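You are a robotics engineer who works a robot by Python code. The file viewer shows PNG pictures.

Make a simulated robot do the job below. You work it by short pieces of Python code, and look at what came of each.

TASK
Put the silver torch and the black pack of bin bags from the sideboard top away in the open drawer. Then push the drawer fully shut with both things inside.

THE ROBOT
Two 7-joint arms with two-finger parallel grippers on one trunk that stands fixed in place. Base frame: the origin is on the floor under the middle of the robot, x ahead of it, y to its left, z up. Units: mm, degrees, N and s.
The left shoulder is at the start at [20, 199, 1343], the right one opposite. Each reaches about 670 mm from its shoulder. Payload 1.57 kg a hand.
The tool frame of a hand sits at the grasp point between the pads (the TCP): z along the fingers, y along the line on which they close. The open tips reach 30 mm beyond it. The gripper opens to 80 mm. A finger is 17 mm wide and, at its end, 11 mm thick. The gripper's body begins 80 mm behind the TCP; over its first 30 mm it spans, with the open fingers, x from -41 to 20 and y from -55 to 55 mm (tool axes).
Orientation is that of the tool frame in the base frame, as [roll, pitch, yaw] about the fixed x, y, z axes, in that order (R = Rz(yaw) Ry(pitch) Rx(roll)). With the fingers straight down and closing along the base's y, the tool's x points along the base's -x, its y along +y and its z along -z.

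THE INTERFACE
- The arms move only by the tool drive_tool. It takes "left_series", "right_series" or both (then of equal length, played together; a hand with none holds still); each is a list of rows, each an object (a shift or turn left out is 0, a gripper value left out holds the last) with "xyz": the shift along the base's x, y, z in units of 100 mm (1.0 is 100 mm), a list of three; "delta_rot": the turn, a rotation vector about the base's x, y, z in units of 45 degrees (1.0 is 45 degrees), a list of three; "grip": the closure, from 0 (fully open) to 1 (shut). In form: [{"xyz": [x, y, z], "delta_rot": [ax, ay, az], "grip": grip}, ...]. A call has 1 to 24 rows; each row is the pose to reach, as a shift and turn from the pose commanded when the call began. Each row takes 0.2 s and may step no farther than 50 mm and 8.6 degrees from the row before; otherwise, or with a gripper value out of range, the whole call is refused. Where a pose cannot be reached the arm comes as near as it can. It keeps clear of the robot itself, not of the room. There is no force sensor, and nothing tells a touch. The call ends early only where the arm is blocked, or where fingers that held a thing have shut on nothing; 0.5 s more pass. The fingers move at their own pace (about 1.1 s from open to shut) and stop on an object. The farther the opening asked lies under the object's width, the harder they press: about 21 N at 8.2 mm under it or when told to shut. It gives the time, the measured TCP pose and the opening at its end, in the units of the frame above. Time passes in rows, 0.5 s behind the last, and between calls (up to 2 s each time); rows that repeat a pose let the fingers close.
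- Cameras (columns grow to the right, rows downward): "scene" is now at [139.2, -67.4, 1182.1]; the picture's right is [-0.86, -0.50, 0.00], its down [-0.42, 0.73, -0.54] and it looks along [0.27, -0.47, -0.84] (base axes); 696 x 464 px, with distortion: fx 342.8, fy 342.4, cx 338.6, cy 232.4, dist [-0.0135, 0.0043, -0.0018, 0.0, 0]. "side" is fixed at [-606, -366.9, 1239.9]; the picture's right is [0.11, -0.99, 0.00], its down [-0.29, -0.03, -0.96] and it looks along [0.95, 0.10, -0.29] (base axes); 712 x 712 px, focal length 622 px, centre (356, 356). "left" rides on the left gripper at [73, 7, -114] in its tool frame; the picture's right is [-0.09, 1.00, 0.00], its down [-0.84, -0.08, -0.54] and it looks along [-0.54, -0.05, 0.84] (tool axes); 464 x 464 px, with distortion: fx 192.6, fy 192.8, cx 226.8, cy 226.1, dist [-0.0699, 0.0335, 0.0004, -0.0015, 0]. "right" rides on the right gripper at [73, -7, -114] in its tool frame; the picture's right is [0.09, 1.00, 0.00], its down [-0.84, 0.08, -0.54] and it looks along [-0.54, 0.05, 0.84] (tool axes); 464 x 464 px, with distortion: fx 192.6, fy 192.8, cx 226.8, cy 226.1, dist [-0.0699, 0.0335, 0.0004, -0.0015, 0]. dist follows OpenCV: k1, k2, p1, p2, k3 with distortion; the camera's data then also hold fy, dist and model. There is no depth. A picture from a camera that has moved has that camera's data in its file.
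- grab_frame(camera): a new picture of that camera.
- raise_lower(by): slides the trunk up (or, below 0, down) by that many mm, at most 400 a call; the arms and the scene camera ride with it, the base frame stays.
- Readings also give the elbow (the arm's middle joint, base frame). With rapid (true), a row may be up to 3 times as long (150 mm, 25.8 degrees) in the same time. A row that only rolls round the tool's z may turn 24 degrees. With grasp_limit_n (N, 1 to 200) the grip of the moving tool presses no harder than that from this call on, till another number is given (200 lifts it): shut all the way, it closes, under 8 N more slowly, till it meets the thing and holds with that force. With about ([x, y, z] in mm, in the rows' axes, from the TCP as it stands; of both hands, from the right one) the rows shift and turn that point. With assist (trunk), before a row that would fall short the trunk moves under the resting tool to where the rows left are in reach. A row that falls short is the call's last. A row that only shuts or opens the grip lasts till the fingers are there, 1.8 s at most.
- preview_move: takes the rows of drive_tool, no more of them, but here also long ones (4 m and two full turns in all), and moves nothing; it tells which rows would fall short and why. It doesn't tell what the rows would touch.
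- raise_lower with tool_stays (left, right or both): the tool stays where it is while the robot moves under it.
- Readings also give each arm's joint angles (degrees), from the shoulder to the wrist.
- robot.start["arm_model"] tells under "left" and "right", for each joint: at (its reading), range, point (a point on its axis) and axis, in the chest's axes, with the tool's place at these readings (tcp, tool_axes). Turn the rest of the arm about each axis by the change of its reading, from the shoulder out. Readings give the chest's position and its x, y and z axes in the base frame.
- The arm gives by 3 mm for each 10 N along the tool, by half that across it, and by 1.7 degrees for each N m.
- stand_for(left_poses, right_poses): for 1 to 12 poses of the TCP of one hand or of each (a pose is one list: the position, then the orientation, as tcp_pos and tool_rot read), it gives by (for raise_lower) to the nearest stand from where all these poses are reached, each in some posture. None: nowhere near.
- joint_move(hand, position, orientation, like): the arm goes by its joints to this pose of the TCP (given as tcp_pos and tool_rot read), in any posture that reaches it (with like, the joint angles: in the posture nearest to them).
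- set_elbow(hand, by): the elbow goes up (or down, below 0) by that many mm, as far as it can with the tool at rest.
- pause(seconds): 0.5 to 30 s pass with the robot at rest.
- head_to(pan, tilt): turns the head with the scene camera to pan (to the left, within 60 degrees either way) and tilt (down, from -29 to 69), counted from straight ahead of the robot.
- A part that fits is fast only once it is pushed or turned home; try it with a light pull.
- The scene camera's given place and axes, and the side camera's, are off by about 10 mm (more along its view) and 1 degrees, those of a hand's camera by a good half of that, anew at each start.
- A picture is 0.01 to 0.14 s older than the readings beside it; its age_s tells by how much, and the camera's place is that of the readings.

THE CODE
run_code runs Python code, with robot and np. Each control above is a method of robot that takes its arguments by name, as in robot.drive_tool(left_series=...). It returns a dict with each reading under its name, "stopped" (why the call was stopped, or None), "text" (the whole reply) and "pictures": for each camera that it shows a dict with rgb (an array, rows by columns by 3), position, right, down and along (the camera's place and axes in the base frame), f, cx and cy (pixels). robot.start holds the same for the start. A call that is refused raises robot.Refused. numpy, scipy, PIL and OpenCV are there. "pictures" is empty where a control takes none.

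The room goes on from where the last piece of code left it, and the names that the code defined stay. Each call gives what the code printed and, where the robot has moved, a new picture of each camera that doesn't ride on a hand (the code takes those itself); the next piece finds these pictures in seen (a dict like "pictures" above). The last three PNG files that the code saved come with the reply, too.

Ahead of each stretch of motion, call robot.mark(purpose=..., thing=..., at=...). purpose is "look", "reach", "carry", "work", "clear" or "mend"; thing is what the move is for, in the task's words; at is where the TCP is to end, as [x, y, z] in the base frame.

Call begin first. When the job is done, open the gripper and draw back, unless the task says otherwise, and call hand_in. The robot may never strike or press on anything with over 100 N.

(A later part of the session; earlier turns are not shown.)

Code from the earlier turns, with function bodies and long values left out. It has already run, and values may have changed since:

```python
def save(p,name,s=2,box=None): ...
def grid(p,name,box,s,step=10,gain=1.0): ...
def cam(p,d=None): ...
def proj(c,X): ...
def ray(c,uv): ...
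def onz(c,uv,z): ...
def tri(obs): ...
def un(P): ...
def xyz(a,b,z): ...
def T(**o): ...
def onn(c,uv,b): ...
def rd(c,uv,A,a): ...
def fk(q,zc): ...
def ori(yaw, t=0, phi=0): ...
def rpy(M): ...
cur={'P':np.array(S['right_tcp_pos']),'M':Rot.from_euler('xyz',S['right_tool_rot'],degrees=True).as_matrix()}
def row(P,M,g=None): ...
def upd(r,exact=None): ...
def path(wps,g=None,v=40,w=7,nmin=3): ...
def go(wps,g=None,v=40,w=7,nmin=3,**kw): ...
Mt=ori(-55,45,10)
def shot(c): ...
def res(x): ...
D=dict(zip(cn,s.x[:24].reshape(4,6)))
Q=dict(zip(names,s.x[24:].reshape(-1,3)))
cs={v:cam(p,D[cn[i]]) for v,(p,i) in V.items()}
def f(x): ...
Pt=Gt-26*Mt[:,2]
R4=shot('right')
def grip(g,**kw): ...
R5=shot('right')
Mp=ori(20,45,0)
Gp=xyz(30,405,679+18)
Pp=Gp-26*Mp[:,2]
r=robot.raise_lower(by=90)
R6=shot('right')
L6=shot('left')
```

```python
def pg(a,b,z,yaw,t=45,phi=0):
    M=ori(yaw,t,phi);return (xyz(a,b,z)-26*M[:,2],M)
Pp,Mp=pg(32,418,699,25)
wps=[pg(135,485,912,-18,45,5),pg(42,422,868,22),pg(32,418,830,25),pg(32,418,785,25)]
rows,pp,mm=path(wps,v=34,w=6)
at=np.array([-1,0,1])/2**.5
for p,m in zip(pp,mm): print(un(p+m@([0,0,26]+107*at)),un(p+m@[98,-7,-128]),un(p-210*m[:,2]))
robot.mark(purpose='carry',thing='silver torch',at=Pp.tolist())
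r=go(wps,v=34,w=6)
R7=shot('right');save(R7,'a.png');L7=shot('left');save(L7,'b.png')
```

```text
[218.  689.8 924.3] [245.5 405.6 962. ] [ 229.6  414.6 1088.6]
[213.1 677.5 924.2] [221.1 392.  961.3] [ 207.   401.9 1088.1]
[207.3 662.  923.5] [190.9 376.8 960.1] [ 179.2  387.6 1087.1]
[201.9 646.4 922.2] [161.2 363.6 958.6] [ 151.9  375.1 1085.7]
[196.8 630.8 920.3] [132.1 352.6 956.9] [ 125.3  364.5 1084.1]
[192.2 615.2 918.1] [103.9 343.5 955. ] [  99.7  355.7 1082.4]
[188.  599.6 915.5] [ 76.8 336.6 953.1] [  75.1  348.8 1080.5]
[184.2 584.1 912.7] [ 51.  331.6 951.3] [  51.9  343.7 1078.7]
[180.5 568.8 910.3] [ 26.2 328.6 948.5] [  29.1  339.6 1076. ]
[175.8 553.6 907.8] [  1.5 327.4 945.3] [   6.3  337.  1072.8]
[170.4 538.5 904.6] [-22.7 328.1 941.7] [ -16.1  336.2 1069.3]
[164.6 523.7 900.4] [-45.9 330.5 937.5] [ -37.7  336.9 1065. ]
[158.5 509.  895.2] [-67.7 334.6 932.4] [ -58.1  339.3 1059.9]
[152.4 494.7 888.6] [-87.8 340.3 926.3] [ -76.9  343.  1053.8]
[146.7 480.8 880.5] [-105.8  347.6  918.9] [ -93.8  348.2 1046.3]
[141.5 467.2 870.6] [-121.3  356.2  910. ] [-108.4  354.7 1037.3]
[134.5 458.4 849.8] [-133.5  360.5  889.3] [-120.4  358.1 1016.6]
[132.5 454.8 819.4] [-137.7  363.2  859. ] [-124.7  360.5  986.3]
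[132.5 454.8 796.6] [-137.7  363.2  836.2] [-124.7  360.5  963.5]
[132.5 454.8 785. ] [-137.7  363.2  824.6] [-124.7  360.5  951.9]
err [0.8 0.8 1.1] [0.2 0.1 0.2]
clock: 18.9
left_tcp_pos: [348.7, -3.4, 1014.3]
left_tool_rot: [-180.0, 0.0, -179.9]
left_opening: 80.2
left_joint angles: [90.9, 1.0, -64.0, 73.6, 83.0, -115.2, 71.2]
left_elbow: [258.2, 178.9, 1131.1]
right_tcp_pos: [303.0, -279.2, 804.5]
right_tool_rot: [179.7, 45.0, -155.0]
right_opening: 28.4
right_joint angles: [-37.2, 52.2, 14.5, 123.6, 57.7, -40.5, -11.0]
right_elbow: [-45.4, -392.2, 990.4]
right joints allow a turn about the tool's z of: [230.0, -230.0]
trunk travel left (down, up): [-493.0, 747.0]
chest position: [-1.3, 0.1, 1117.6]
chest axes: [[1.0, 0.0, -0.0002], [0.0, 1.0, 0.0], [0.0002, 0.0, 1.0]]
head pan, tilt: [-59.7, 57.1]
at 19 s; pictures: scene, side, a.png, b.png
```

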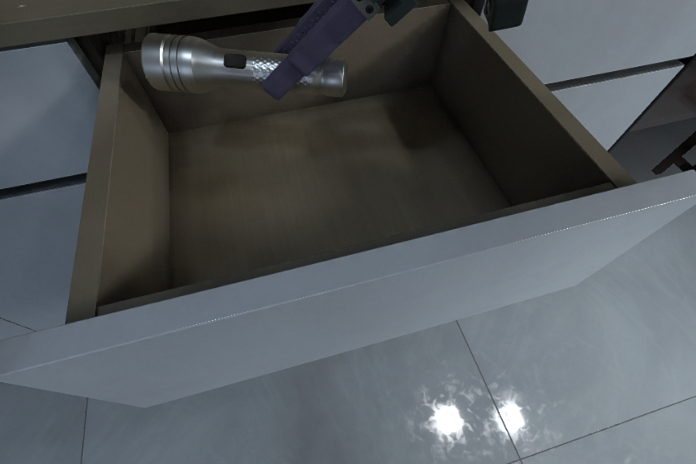

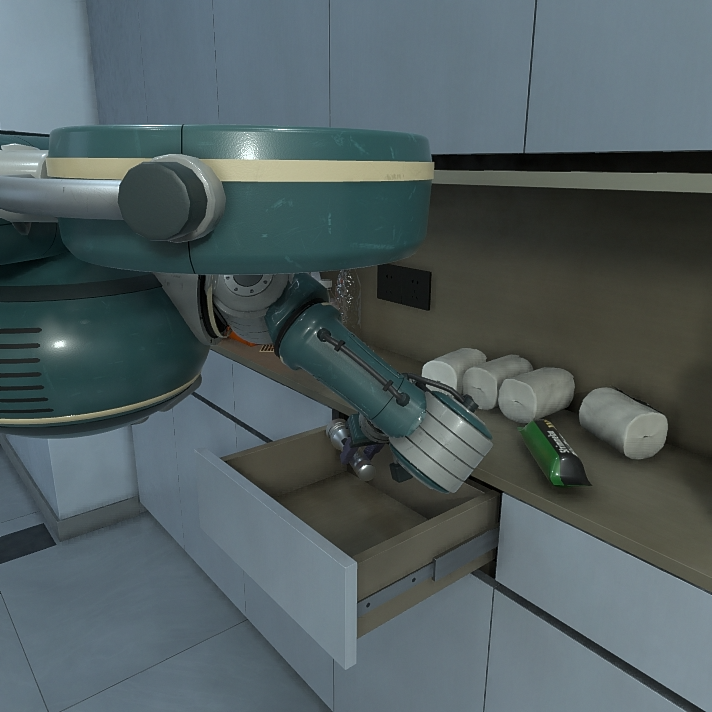

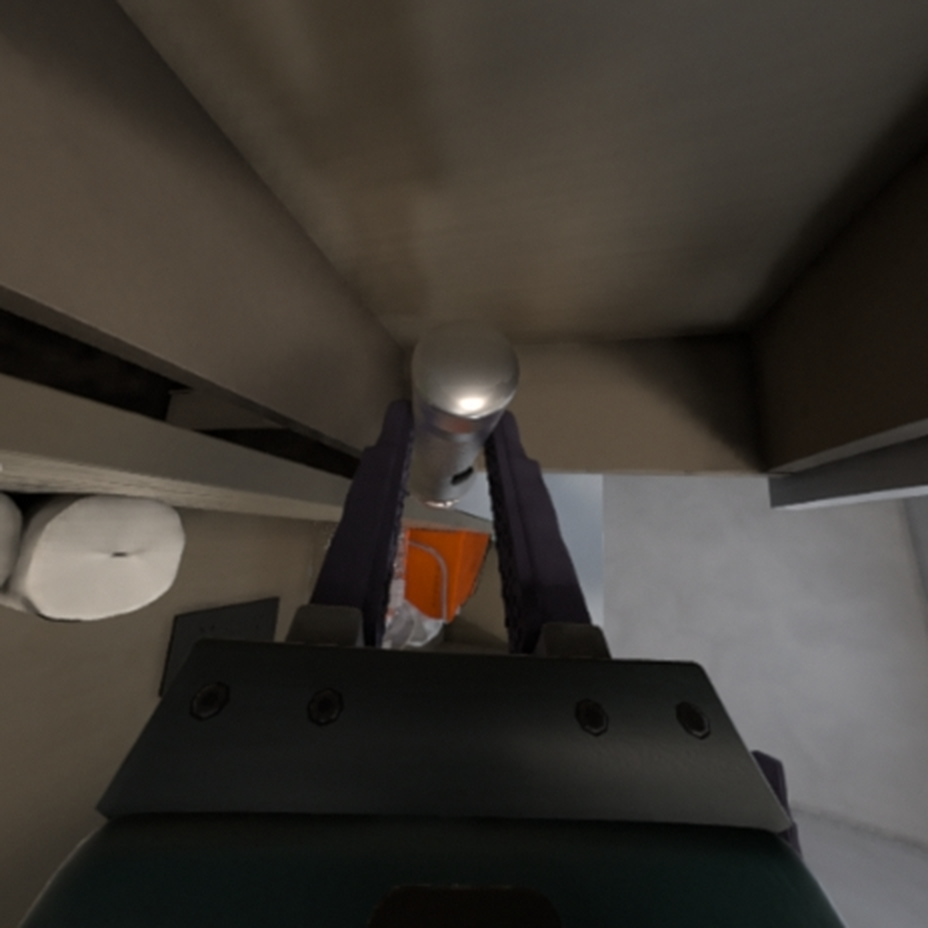

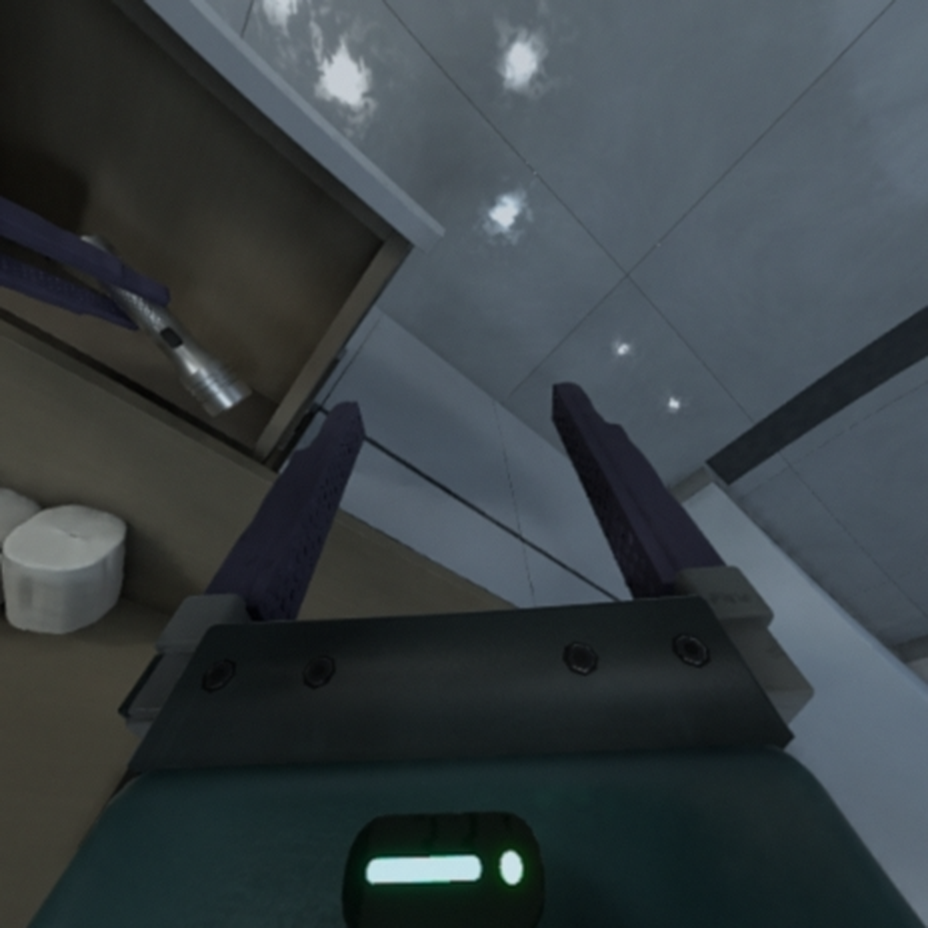

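```python
def now():
    cs['sc']=cam(seen['scene'],D['scene']);cs['sd']=cam(seen['side'],D['side'])
now();cs['l']=cam(L7,D['left'])
print('head',T(sc=(151,62),l=(115,203),sd=(337,431)))
print('tail',T(sc=(343,79),l=(44,124),sd=(368,473)))
print('housing',T(sc=(521,26),sd=(398,482)),T(sc=(493,30),sd=(392,477)))
print(proj(cs['sc'],[cur['P']+cur['M']@p for p in ([98,-7,-128],[73,-7,-114],[98,6,-128])]))
grid(seen['side'],'a.png',(310,400,450,510),8,gain=1.6);grid(seen['scene'],'b.png',(120,0,560,130),4,gain=1.6)
```

```text
head (array([ 416.8, -229.1,  789.5]), array([131.7, 457.1, 789.5]), [2.8, 2.0, 1.8])
tail (array([ 270.6, -296.8,  782.4]), array([-19.5, 401.2, 782.4]), [1.6, 0.8, 0.4])
housing (array([ 154.4, -346.8,  832.7]), array([-136.9,  354.1,  832.7]), [0.7, 0.3]) (array([ 170.8, -337.7,  830.5]), array([-118.9,  359.3,  830.5]), [1.5, 0.7])
[[510.3  30.2]
 [475.9  17.5]
 [513.6  40. ]]
at 19 s; pictures: a.png, b.png
```

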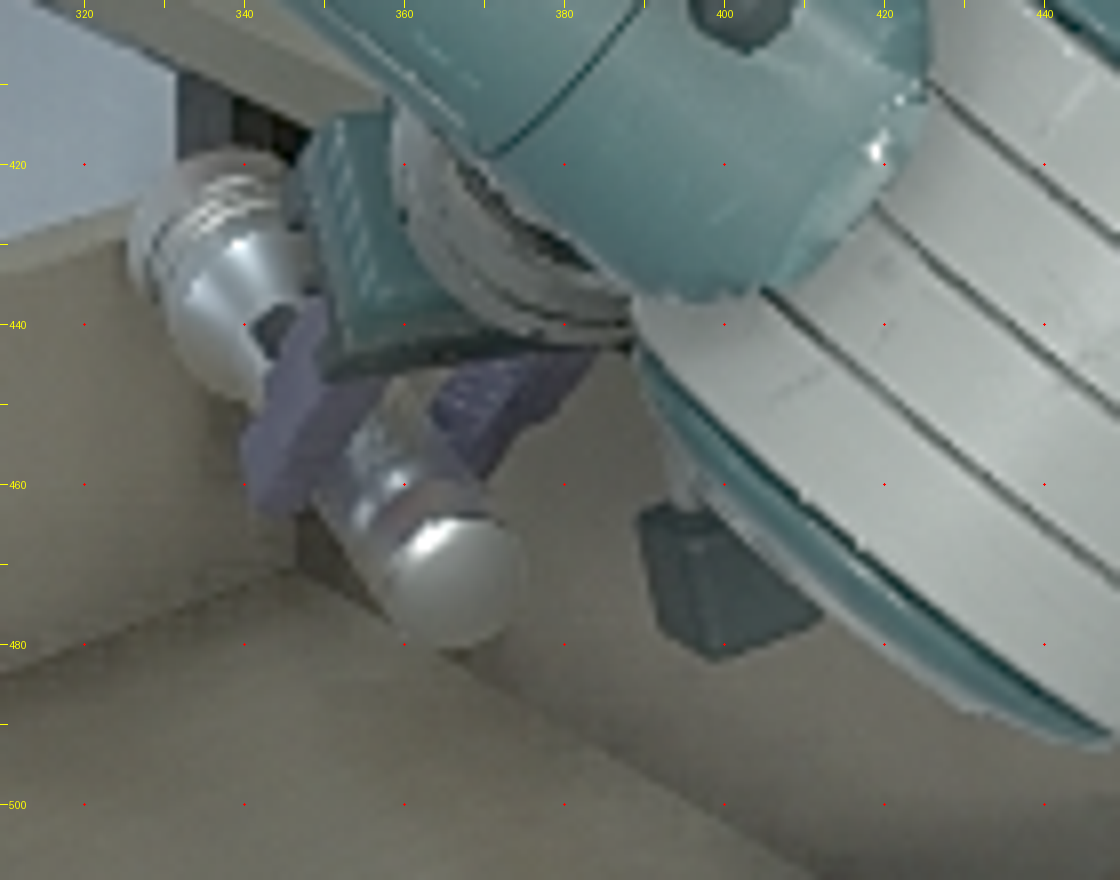

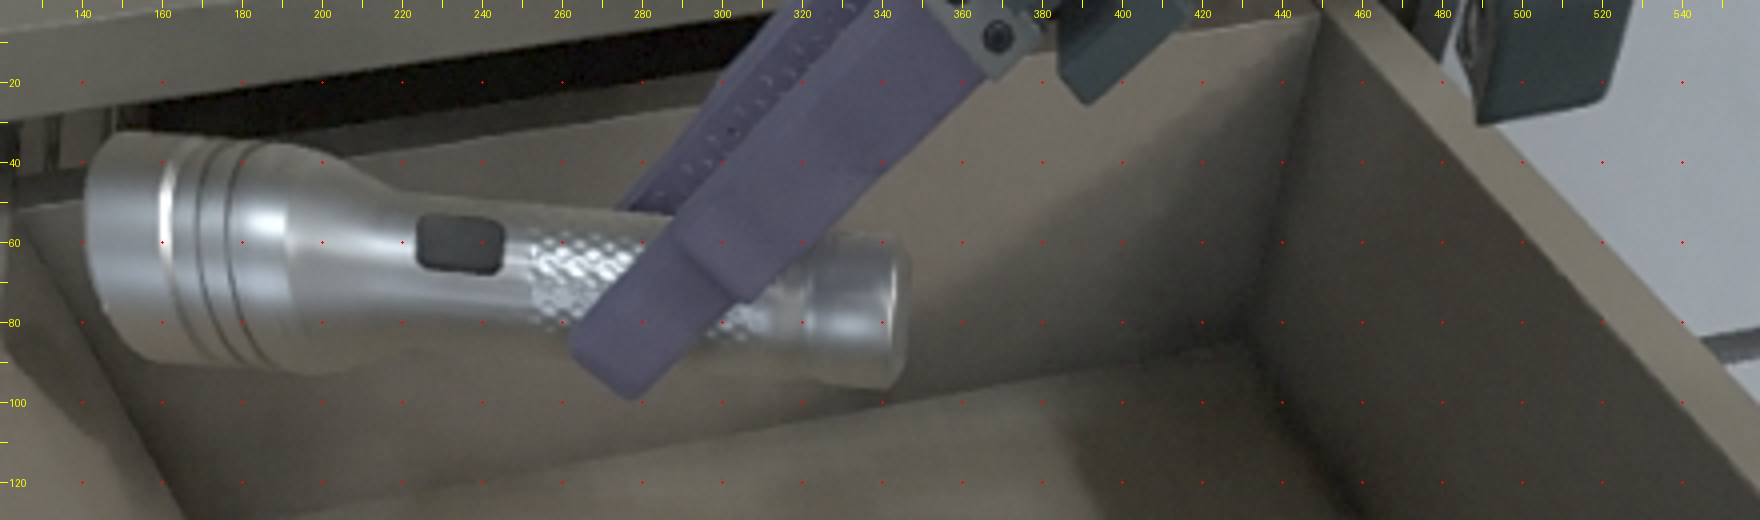

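```python
Pp,Mp=pg(32,418,697,25)
robot.mark(purpose='carry',thing='silver torch',at=Pp.tolist())
r=go([(Pp,Mp)],v=18)
if r and r['stopped'] is None:
    R8=shot('right');S8=shot('scene')
    robot.mark(purpose='clear',thing='silver torch',at=(Pp+[0,0,130]).tolist())
    r=grip(.35)
    R9=shot('right')
    save(np.hstack([R8['rgb'][130:330,130:330],R9['rgb'][130:330,130:330]]),'a.png',4)
```

```text
err [-0.5 -0.9  2.7] [0.2 0.1 0.2]
clock: 20.8
left_tcp_pos: [348.7, -3.3, 1014.3]
left_tool_rot: [-180.0, 0.0, -179.9]
left_opening: 80.2
left_joint angles: [90.9, 1.0, -64.0, 73.6, 83.0, -115.2, 71.2]
left_elbow: [260.2, 176.7, 1132.0]
right_tcp_pos: [301.7, -280.9, 718.1]
right_tool_rot: [179.7, 45.0, -155.0]
right_opening: 28.4
right_joint angles: [-26.9, 47.2, -4.1, 103.5, 60.3, -26.9, -25.3]
right_elbow: [-31.8, -372.6, 958.8]
right joints allow a turn about the tool's z of: [250.0, -300.0]
trunk travel left (down, up): [-493.0, 747.0]
chest position: [-1.3, 0.2, 1117.6]
chest axes: [[1.0, 0.0, -0.0002], [0.0, 1.0, 0.0001], [0.0002, -0.0001, 1.0]]
head pan, tilt: [-59.7, 57.1]
err [-0.4 -0.7  2.9] [0.2 0.1 0.2]
clock: 21.6
left_tcp_pos: [348.8, -3.4, 1014.3]
left_tool_rot: [-180.0, 0.0, -179.9]
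left_opening: 80.2
left_joint angles: [90.8, 1.0, -64.0, 73.6, 83.0, -115.2, 71.2]
left_elbow: [258.5, 180.1, 1131.7]
right_tcp_pos: [301.8, -280.7, 718.3]
right_tool_rot: [179.7, 45.0, -155.0]
right_opening: 52.3
right_joint angles: [-26.9, 47.2, -4.0, 103.6, 60.2, -26.9, -25.2]
right_elbow: [-31.8, -372.6, 958.8]
right joints allow a turn about the tool's z of: [250.0, -300.0]
trunk travel left (down, up): [-493.0, 747.0]
chest position: [-1.2, 0.1, 1117.6]
chest axes: [[1.0, 0.0, 0.0], [0.0, 1.0, 0.0], [0.0, 0.0, 1.0]]
head pan, tilt: [-59.7, 57.1]
at 22 s; pictures: scene, side, a.png
```

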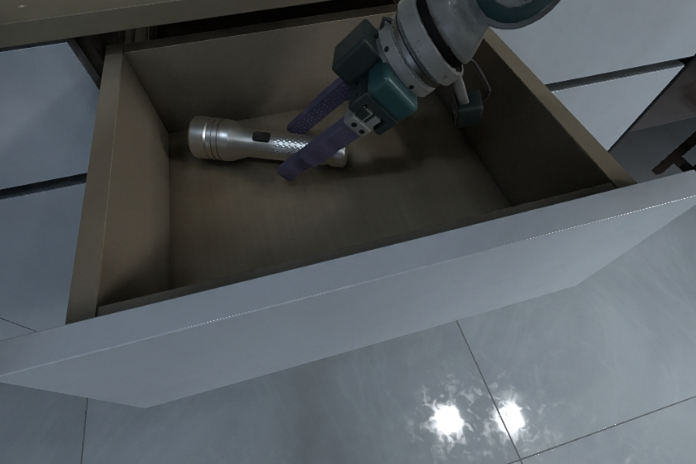

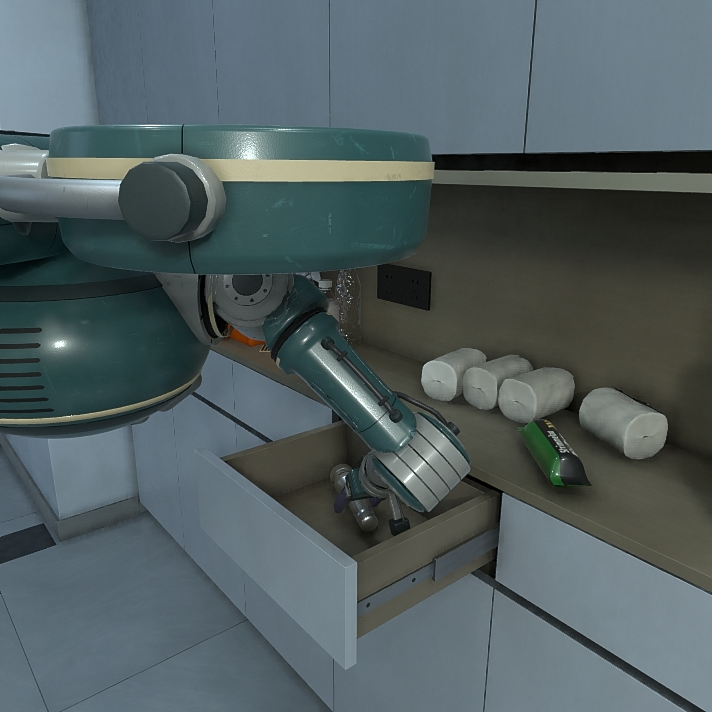

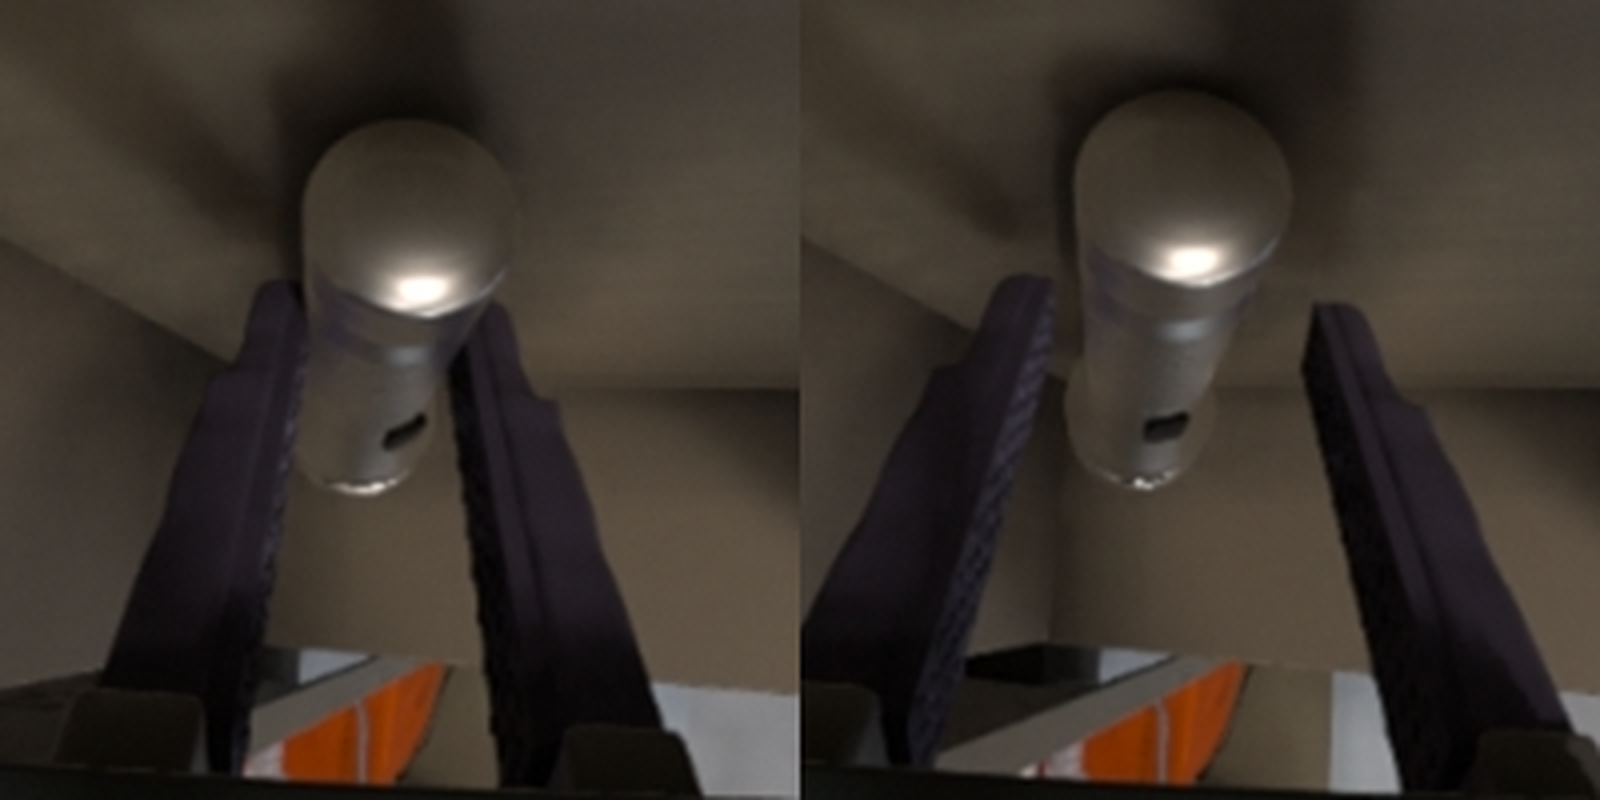

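```python
pc=(Q['pGF']+Q['pBF']+Q['pGN']+Q['pBN'])/4;pa=Q['pGF']+Q['pBF']-Q['pGN']-Q['pBN'];pyaw=np.degrees(np.arctan2(pa[1],pa[0]));print(pc,un(pc),pyaw)
Mk=ori(pyaw);Pk=np.array([pc[0],pc[1],855.])
wps=[pg(32,418,750,25),pg(26,418,810,25,43),pg(-60,440,878,18,25),pg(-165,520,892,10,7),(np.array([pc[0],pc[1],917.]),Mk)]
rows,pp,mm=path(wps,v=40,w=7)
for rw,p in zip(rows,pp):
    if p[2]>800: rw['grip']=0.
pv=robot.preview_move(right_series=rows)['text'];print(len(rows),pv)
if 'every row is in reach' in pv:
    robot.mark(purpose='reach',thing='black pack of bin bags',at=Pk.tolist())
    r=robot.drive_tool(right_series=rows);upd(r,wps[-1])
    R10=shot('right');grid(R10,'a.png',(100,30,360,330),4,gain=1.5)
```

```text
[ 250.8 -566.2  842.3] [-224.4  577.2  842.3] 6.660910897374713
14 every row is in reach
err [ 0.4  0.5 -0.6] [ 0.1 -0.2  0.1]
clock: 25.1
left_tcp_pos: [348.7, -3.3, 1014.3]
left_tool_rot: [-180.0, 0.0, -179.9]
left_opening: 80.2
left_joint angles: [90.9, 1.0, -64.0, 73.5, 83.0, -115.2, 71.2]
left_elbow: [257.6, 182.0, 1132.3]
right_tcp_pos: [251.2, -565.7, 916.4]
right_tool_rot: [179.9, 0.2, -173.2]
right_opening: 80.0
right_joint angles: [-52.7, 98.2, 45.2, 54.0, 98.8, -86.6, -36.8]
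right_elbow: [74.4, -433.8, 1135.4]
right joints allow a turn about the tool's z of: [210.0, -130.0]
trunk travel left (down, up): [-493.0, 747.0]
chest position: [-1.3, 0.1, 1117.2]
chest axes: [[1.0, 0.0, -0.0001], [0.0, 1.0, 0.0001], [0.0001, -0.0001, 1.0]]
head pan, tilt: [-59.7, 57.1]
at 25 s; pictures: scene, side, a.png
```

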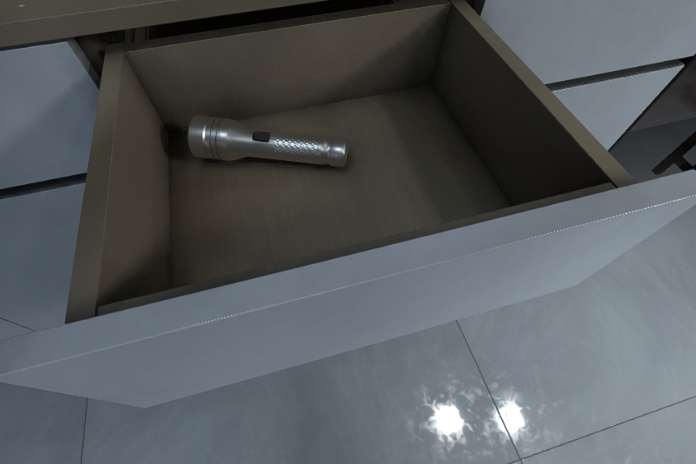

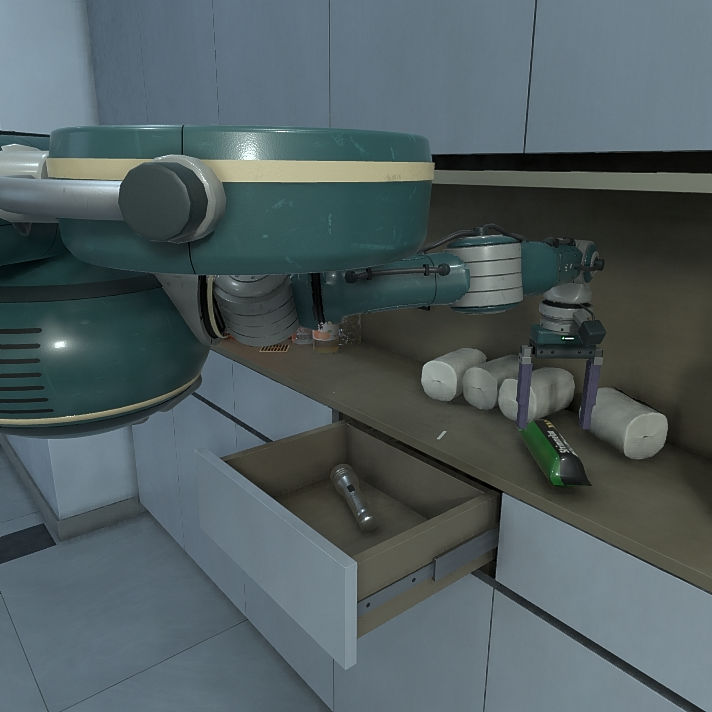

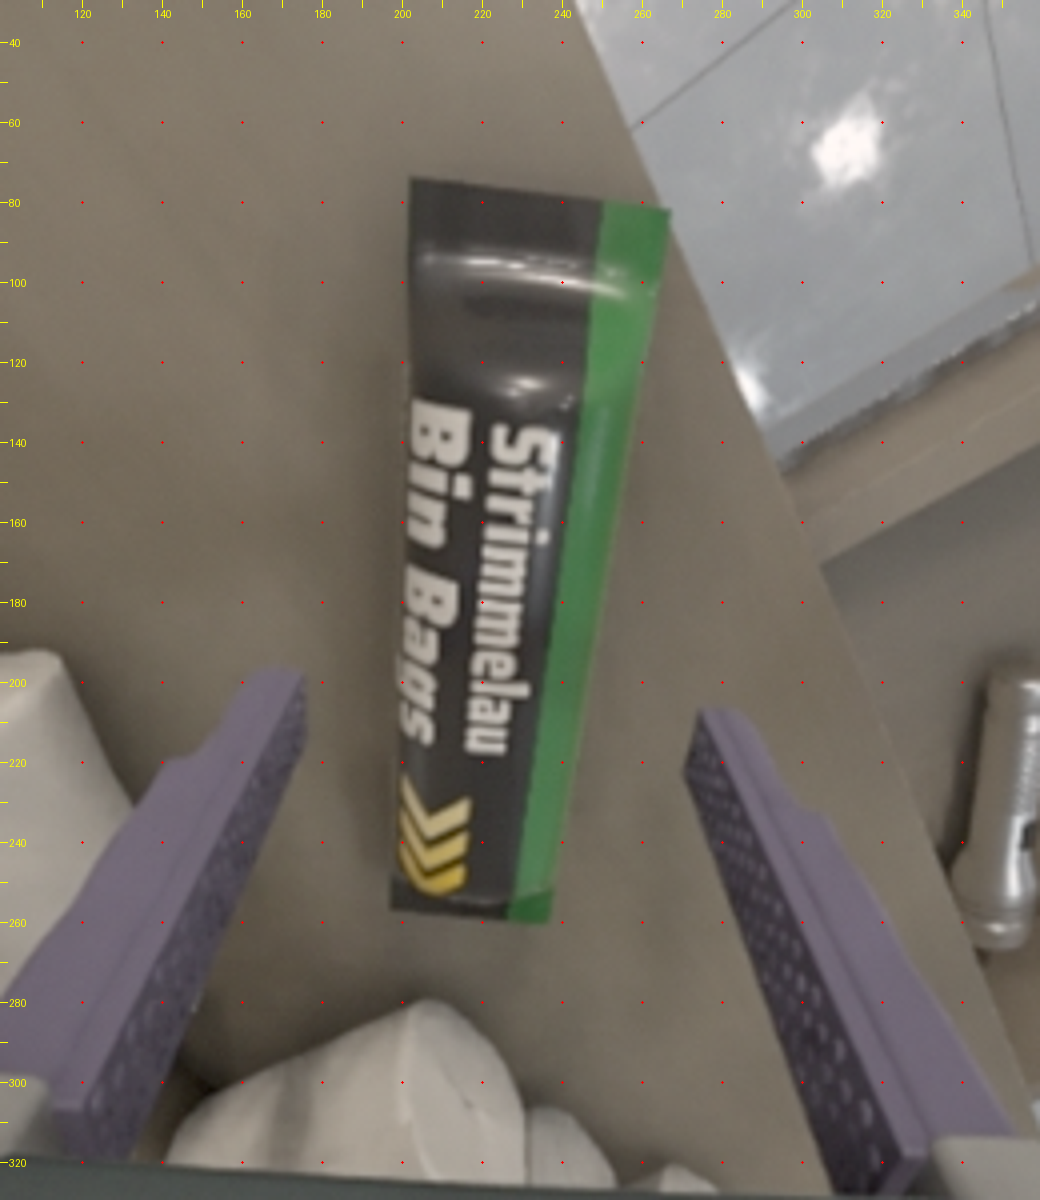

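```python
c10=cam(R10,D['right'])
cc=np.array([onz(c10,uv,842.3) for uv in [(237,260.3),(197,257),(267.3,82),(202,73.7)]]);print(cc,cc.mean(0))
d=cc[:2].mean(0)-cc[2:].mean(0);print(np.degrees(np.arctan2(d[1],d[0])))
if np.linalg.norm(cc.mean(0)-pc)<6:
    Pk=np.array([*((cc.mean(0)+pc)/2)[:2],856.])
    robot.mark(purpose='reach',thing='black pack of bin bags',at=Pk.tolist())
    r=go([(Pk,Mk)],v=18)
    if r and r['stopped'] is None:
        r=grip(1.0,grasp_limit_n=14)
        R11=shot('right');save(R11,'a.png')
now();print(un(onz(cs['sc'],(346,155),694)),un(onz(cs['sc'],(192,137),701)))
```

```text
[[ 342.3 -529.7  842.3]
 [ 347.6 -581.2  842.3]
 [ 154.1 -552.3  842.3]
 [ 160.4 -603.6  842.3]] [ 251.1 -566.7  842.3]
6.828436711062992
err [ 0.7  1.1 -1. ] [ 0.  -0.1 -0.1]
clock: 26.5
left_tcp_pos: [348.8, -3.4, 1014.3]
left_tool_rot: [-180.0, 0.0, -179.9]
left_opening: 80.2
left_joint angles: [90.8, 1.0, -64.0, 73.6, 83.0, -115.1, 71.3]
left_elbow: [255.5, 180.2, 1136.4]
right_tcp_pos: [251.7, -565.4, 855.0]
right_tool_rot: [180.0, 0.1, -173.4]
right_opening: 80.0
right_joint angles: [-58.5, 103.9, 24.4, 51.8, 118.9, -68.4, -40.9]
right_elbow: [91.3, -431.1, 1134.4]
right joints allow a turn about the tool's z of: [80.0, -130.0]
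trunk travel left (down, up): [-493.0, 747.0]
chest position: [-0.9, 1.0, 1117.6]
chest axes: [[1.0, 0.0, 0.0], [0.0, 1.0, 0.0001], [0.0, -0.0001, 1.0]]
head pan, tilt: [-59.7, 57.1]
err [ 0.7  0.8 -1. ] [-0.1 -0.1  0. ]
clock: 29.6
left_tcp_pos: [348.8, -3.4, 1014.3]
left_tool_rot: [-180.0, 0.0, -179.9]
left_opening: 80.2
left_joint angles: [90.8, 1.0, -64.0, 73.6, 83.0, -115.1, 71.3]
left_elbow: [255.5, 180.2, 1136.4]
right_tcp_pos: [251.7, -565.7, 855.0]
right_tool_rot: [-179.9, 0.1, -173.3]
right_opening: 23.3
right_joint angles: [-58.5, 103.8, 24.5, 51.8, 118.8, -68.3, -40.9]
right_elbow: [91.3, -431.1, 1134.4]
right joints allow a turn about the tool's z of: [80.0, -130.0]
trunk travel left (down, up): [-493.0, 747.0]
chest position: [-0.9, 1.0, 1117.6]
chest axes: [[1.0, 0.0, 0.0], [0.0, 1.0, 0.0], [0.0, 0.0, 1.0]]
head pan, tilt: [-59.7, 57.1]
[-23.4 397.4 694. ] [131.3 461.4 701. ]
at 30 s; pictures: scene, side, a.png
```

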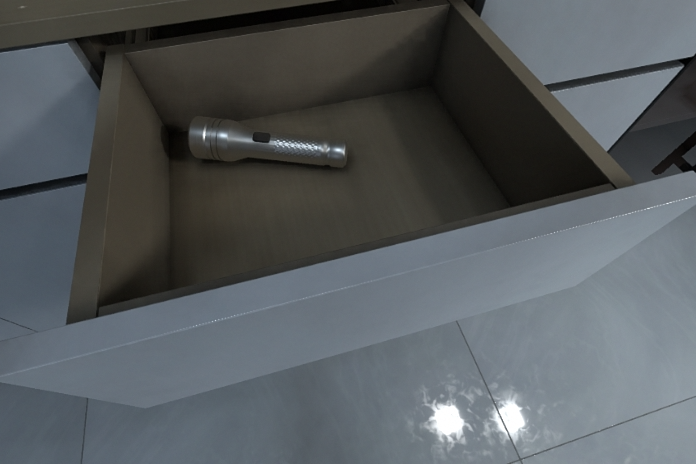

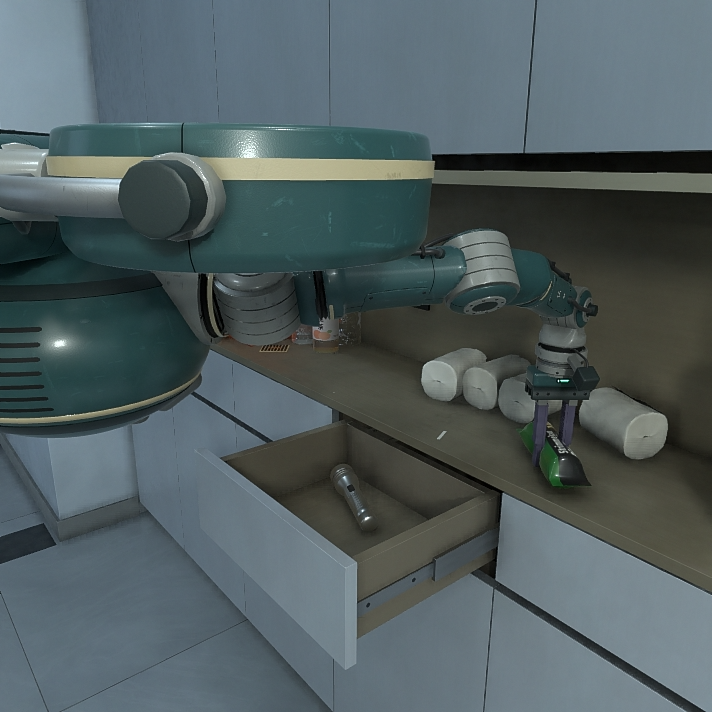

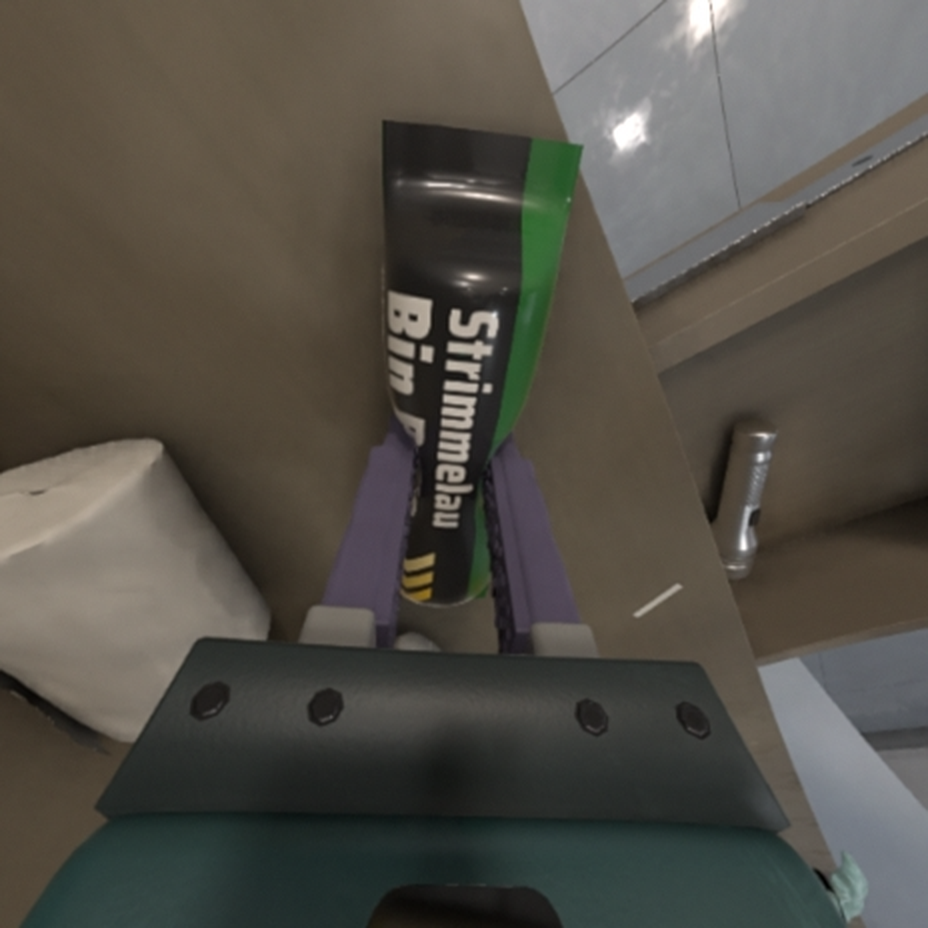

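```python
Mq=ori(45.1);Pq=xyz(-35,317,715)
wps=[(xyz(-221,572,892),Mk),(xyz(-150,470,903),ori(22)),(xyz(-50,335,882),ori(42)),(xyz(-35,317,820),Mq),(Pq,Mq)]
robot.mark(purpose='carry',thing='black pack of bin bags',at=Pq.tolist())
r=go(wps,v=29,w=6)
R12=shot('right');save(R12,'a.png')
```

```text
err [ 0.5  0.4 -1.2] [-0.3 -0.1 -0.3]
clock: 35.0
left_tcp_pos: [348.9, -3.4, 1014.4]
left_tool_rot: [-180.0, 0.0, -179.9]
left_opening: 80.2
left_joint angles: [90.9, 1.0, -64.0, 73.5, 83.0, -115.2, 71.2]
left_elbow: [259.9, 177.9, 1131.9]
right_tcp_pos: [200.5, -248.0, 713.8]
right_tool_rot: [-179.7, -0.1, -135.2]
right_opening: 17.2
right_joint angles: [-0.1, 57.7, -37.4, 122.2, 42.5, -81.4, 2.4]
right_elbow: [42.0, -393.3, 973.6]
right joints allow a turn about the tool's z of: [240.0, -190.0]
trunk travel left (down, up): [-493.0, 747.0]
chest position: [-0.1, 0.3, 1116.5]
chest axes: [[1.0, 0.0, 0.0001], [0.0, 1.0, 0.0], [-0.0001, 0.0, 1.0]]
head pan, tilt: [-59.7, 57.1]
at 35 s; pictures: scene, side, a.png
```

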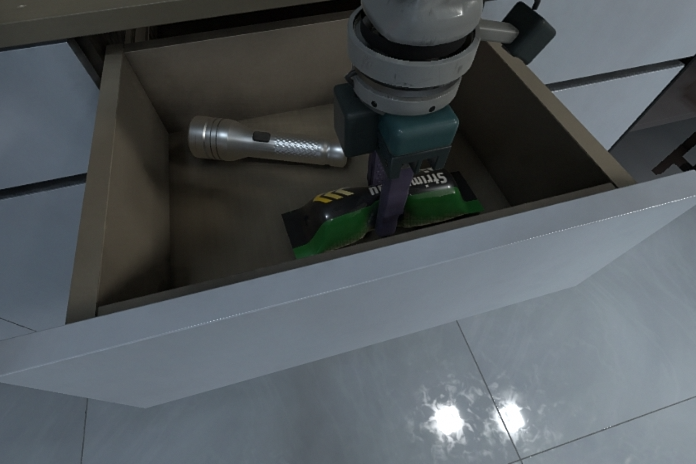

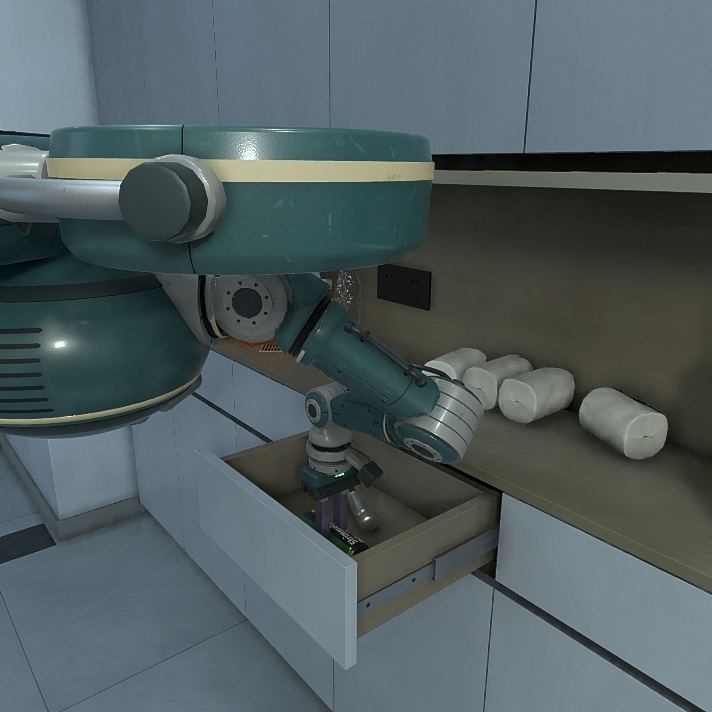

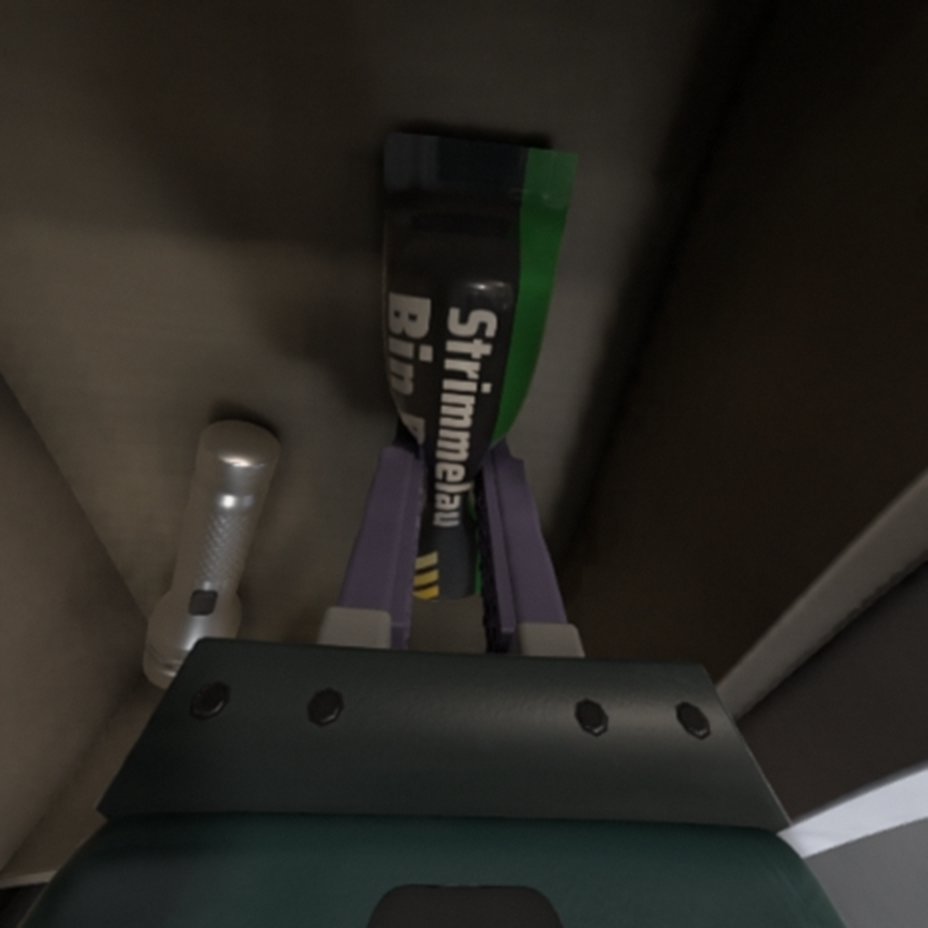

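```python
robot.mark(purpose='clear',thing='black pack of bin bags',at=(Pq+[0,0,160]).tolist())
r=grip(.14)
if r['stopped'] is None and r['right_opening']>62:
    r=robot.raise_lower(by=160);upd(r)
def ptip(a,b,z,phi,yaw=45.1):
    M=ori(yaw,0,phi);return (xyz(a,b,z)-30*M[:,2],M)
wps=[ptip(-37,230,843,-10),ptip(-40,172,822,-20),ptip(-40,168,780,-25),ptip(-40,184,752,-25)]
rows,pp,mm=path(wps,g=1.,v=28)
print([un(p+30*m[:,2]) for p,m in zip(pp,mm)])
print(robot.preview_move(right_series=rows+[row(*ptip(-40,b,752,-25)) for b in (250,350,450,495)])['text'])
```

```text
err [ 1.1  0.7 -1.7] [-0.3 -0.1 -0.3]
clock: 36.2
left_tcp_pos: [348.8, -3.4, 1014.3]
left_tool_rot: [-180.0, 0.0, -179.9]
left_opening: 80.2
left_joint angles: [90.9, 1.0, -64.0, 73.5, 83.0, -115.2, 71.2]
left_elbow: [259.9, 177.9, 1131.9]
right_tcp_pos: [201.1, -247.7, 713.3]
right_tool_rot: [-179.7, -0.1, -135.2]
right_opening: 69.2
right_joint angles: [-0.1, 57.7, -37.4, 122.1, 42.4, -81.3, 2.3]
right_elbow: [40.6, -390.8, 978.7]
right joints allow a turn about the tool's z of: [240.0, -190.0]
trunk travel left (down, up): [-493.0, 747.0]
chest position: [-0.2, 0.3, 1116.4]
chest axes: [[1.0, 0.0, 0.0], [0.0, 1.0, 0.0], [0.0, 0.0, 1.0]]
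head pan, tilt: [-59.7, 57.1]
clock: 38.7
left_tcp_pos: [349.6, -3.0, 1173.5]
left_tool_rot: [-180.0, 0.0, -179.9]
left_opening: 80.2
left_joint angles: [90.9, 1.1, -64.2, 73.6, 83.2, -115.0, 71.3]
left_elbow: [259.6, 180.1, 1292.8]
right_tcp_pos: [199.8, -248.4, 872.9]
right_tool_rot: [-179.8, -0.1, -135.2]
right_opening: 69.2
right_joint angles: [-0.7, 57.4, -36.8, 122.1, 42.2, -81.4, 2.0]
right_elbow: [40.9, -391.8, 1136.3]
trunk travel left (down, up): [-653.0, 587.0]
chest position: [0.0, 0.0, 1277.6]
chest axes: [[1.0, 0.0, 0.0], [0.0, 1.0, 0.0], [0.0, 0.0, 1.0]]
head pan, tilt: [-59.7, 57.1]
[array([-35.3, 307.2, 842.9]), array([-35.5, 288. , 842.9]), array([-36. , 264.4, 842.9]), array([-36.6, 241.1, 843. ]), array([-37.6, 217.3, 842. ]), array([-39. , 190.6, 835.1]), array([-40. , 173.1, 824. ]), array([-40. , 168.8, 804.2]), array([-40. , 168.1, 777.9]), array([-40. , 176.7, 760.3]), array([-40., 184., 752.])]
every row is in reach
at 39 s; pictures: scene, side
```

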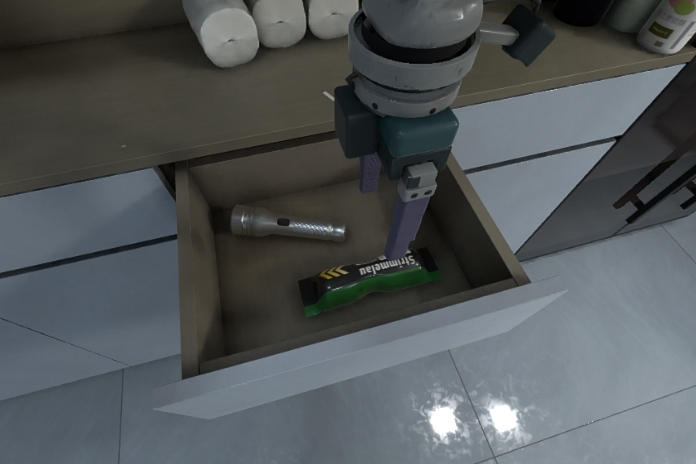

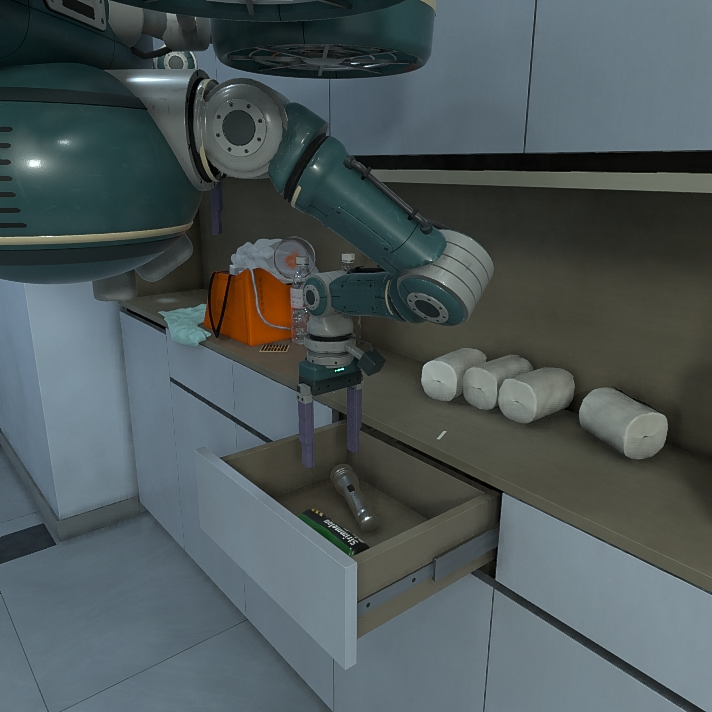

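```python
wps=[ptip(-55,230,840,-10),ptip(-70,176,818,-19),ptip(-70,172,780,-24),ptip(-70,190,752,-25)]
robot.mark(purpose='reach',thing='drawer',at=wps[-1][0].tolist())
r=go(wps,g=1.,v=26,grasp_limit_n=200)
if r and r['stopped'] is None:
    S13=shot('scene');R13=shot('right');save(S13,'a.png',1.5)
    bs=[197,205,217,233,253,275,297,319,341,363,385,405,423,439,453,465,474,481,486,489.5]
    end=ptip(-70,bs[-1],752,-25)
    rows=[row(*ptip(-70,b,752,-25)) for b in bs]
    pv=robot.preview_move(right_series=rows)['text'];print(pv)
    if 'every row is in reach' in pv:
        robot.mark(purpose='work',thing='drawer',at=end[0].tolist())
        r=robot.drive_tool(right_series=rows);upd(r,end)
        R14=shot('right');save(R14,'b.png')
```

```text
err [-0.6  0.8 -0.5] [0.3 0.1 0.3]
clock: 41.6
left_tcp_pos: [348.5, -2.1, 1173.7]
left_tool_rot: [-180.0, 0.0, -179.9]
left_opening: 80.2
left_joint angles: [91.0, 1.0, -64.1, 73.6, 83.2, -115.1, 71.3]
left_elbow: [259.6, 180.1, 1292.8]
right_tcp_pos: [75.7, -173.9, 778.7]
right_tool_rot: [-155.3, 0.1, -134.6]
right_opening: 0.0
right_joint angles: [-19.4, 31.4, -67.0, 105.7, -29.1, -82.4, 32.9]
right_elbow: [-39.1, -300.8, 1069.1]
right joints allow a turn about the tool's z of: [180.0, -260.0]
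trunk travel left (down, up): [-653.0, 587.0]
chest position: [0.0, 0.0, 1277.7]
chest axes: [[1.0, 0.0, 0.0], [0.0, 1.0, 0.0], [0.0, 0.0, 1.0]]
head pan, tilt: [-59.7, 57.1]
every row is in reach
err [-1.5  4.6 -0.5] [0.5 0.2 0.3]
clock: 45.9
left_tcp_pos: [348.0, -1.6, 1173.5]
left_tool_rot: [-180.0, 0.0, -179.9]
left_opening: 80.2
left_joint angles: [90.9, 1.1, -64.1, 73.6, 83.2, -115.0, 71.3]
left_elbow: [259.6, 180.1, 1292.8]
right_tcp_pos: [287.1, -381.4, 778.7]
right_tool_rot: [-155.5, 0.2, -134.6]
right_opening: 0.0
right_joint angles: [10.9, 51.3, -52.8, 78.6, 18.8, -48.0, 0.2]
right_elbow: [67.8, -371.3, 1116.4]
right joints allow a turn about the tool's z of: [270.0, -230.0]
trunk travel left (down, up): [-653.0, 587.0]
chest position: [-0.5, 0.4, 1278.0]
chest axes: [[1.0, 0.0, -0.0008], [0.0, 1.0, 0.0007], [0.0008, -0.0007, 1.0]]
head pan, tilt: [-59.7, 57.1]
at 46 s; pictures: scene, side, a.png, b.png
```

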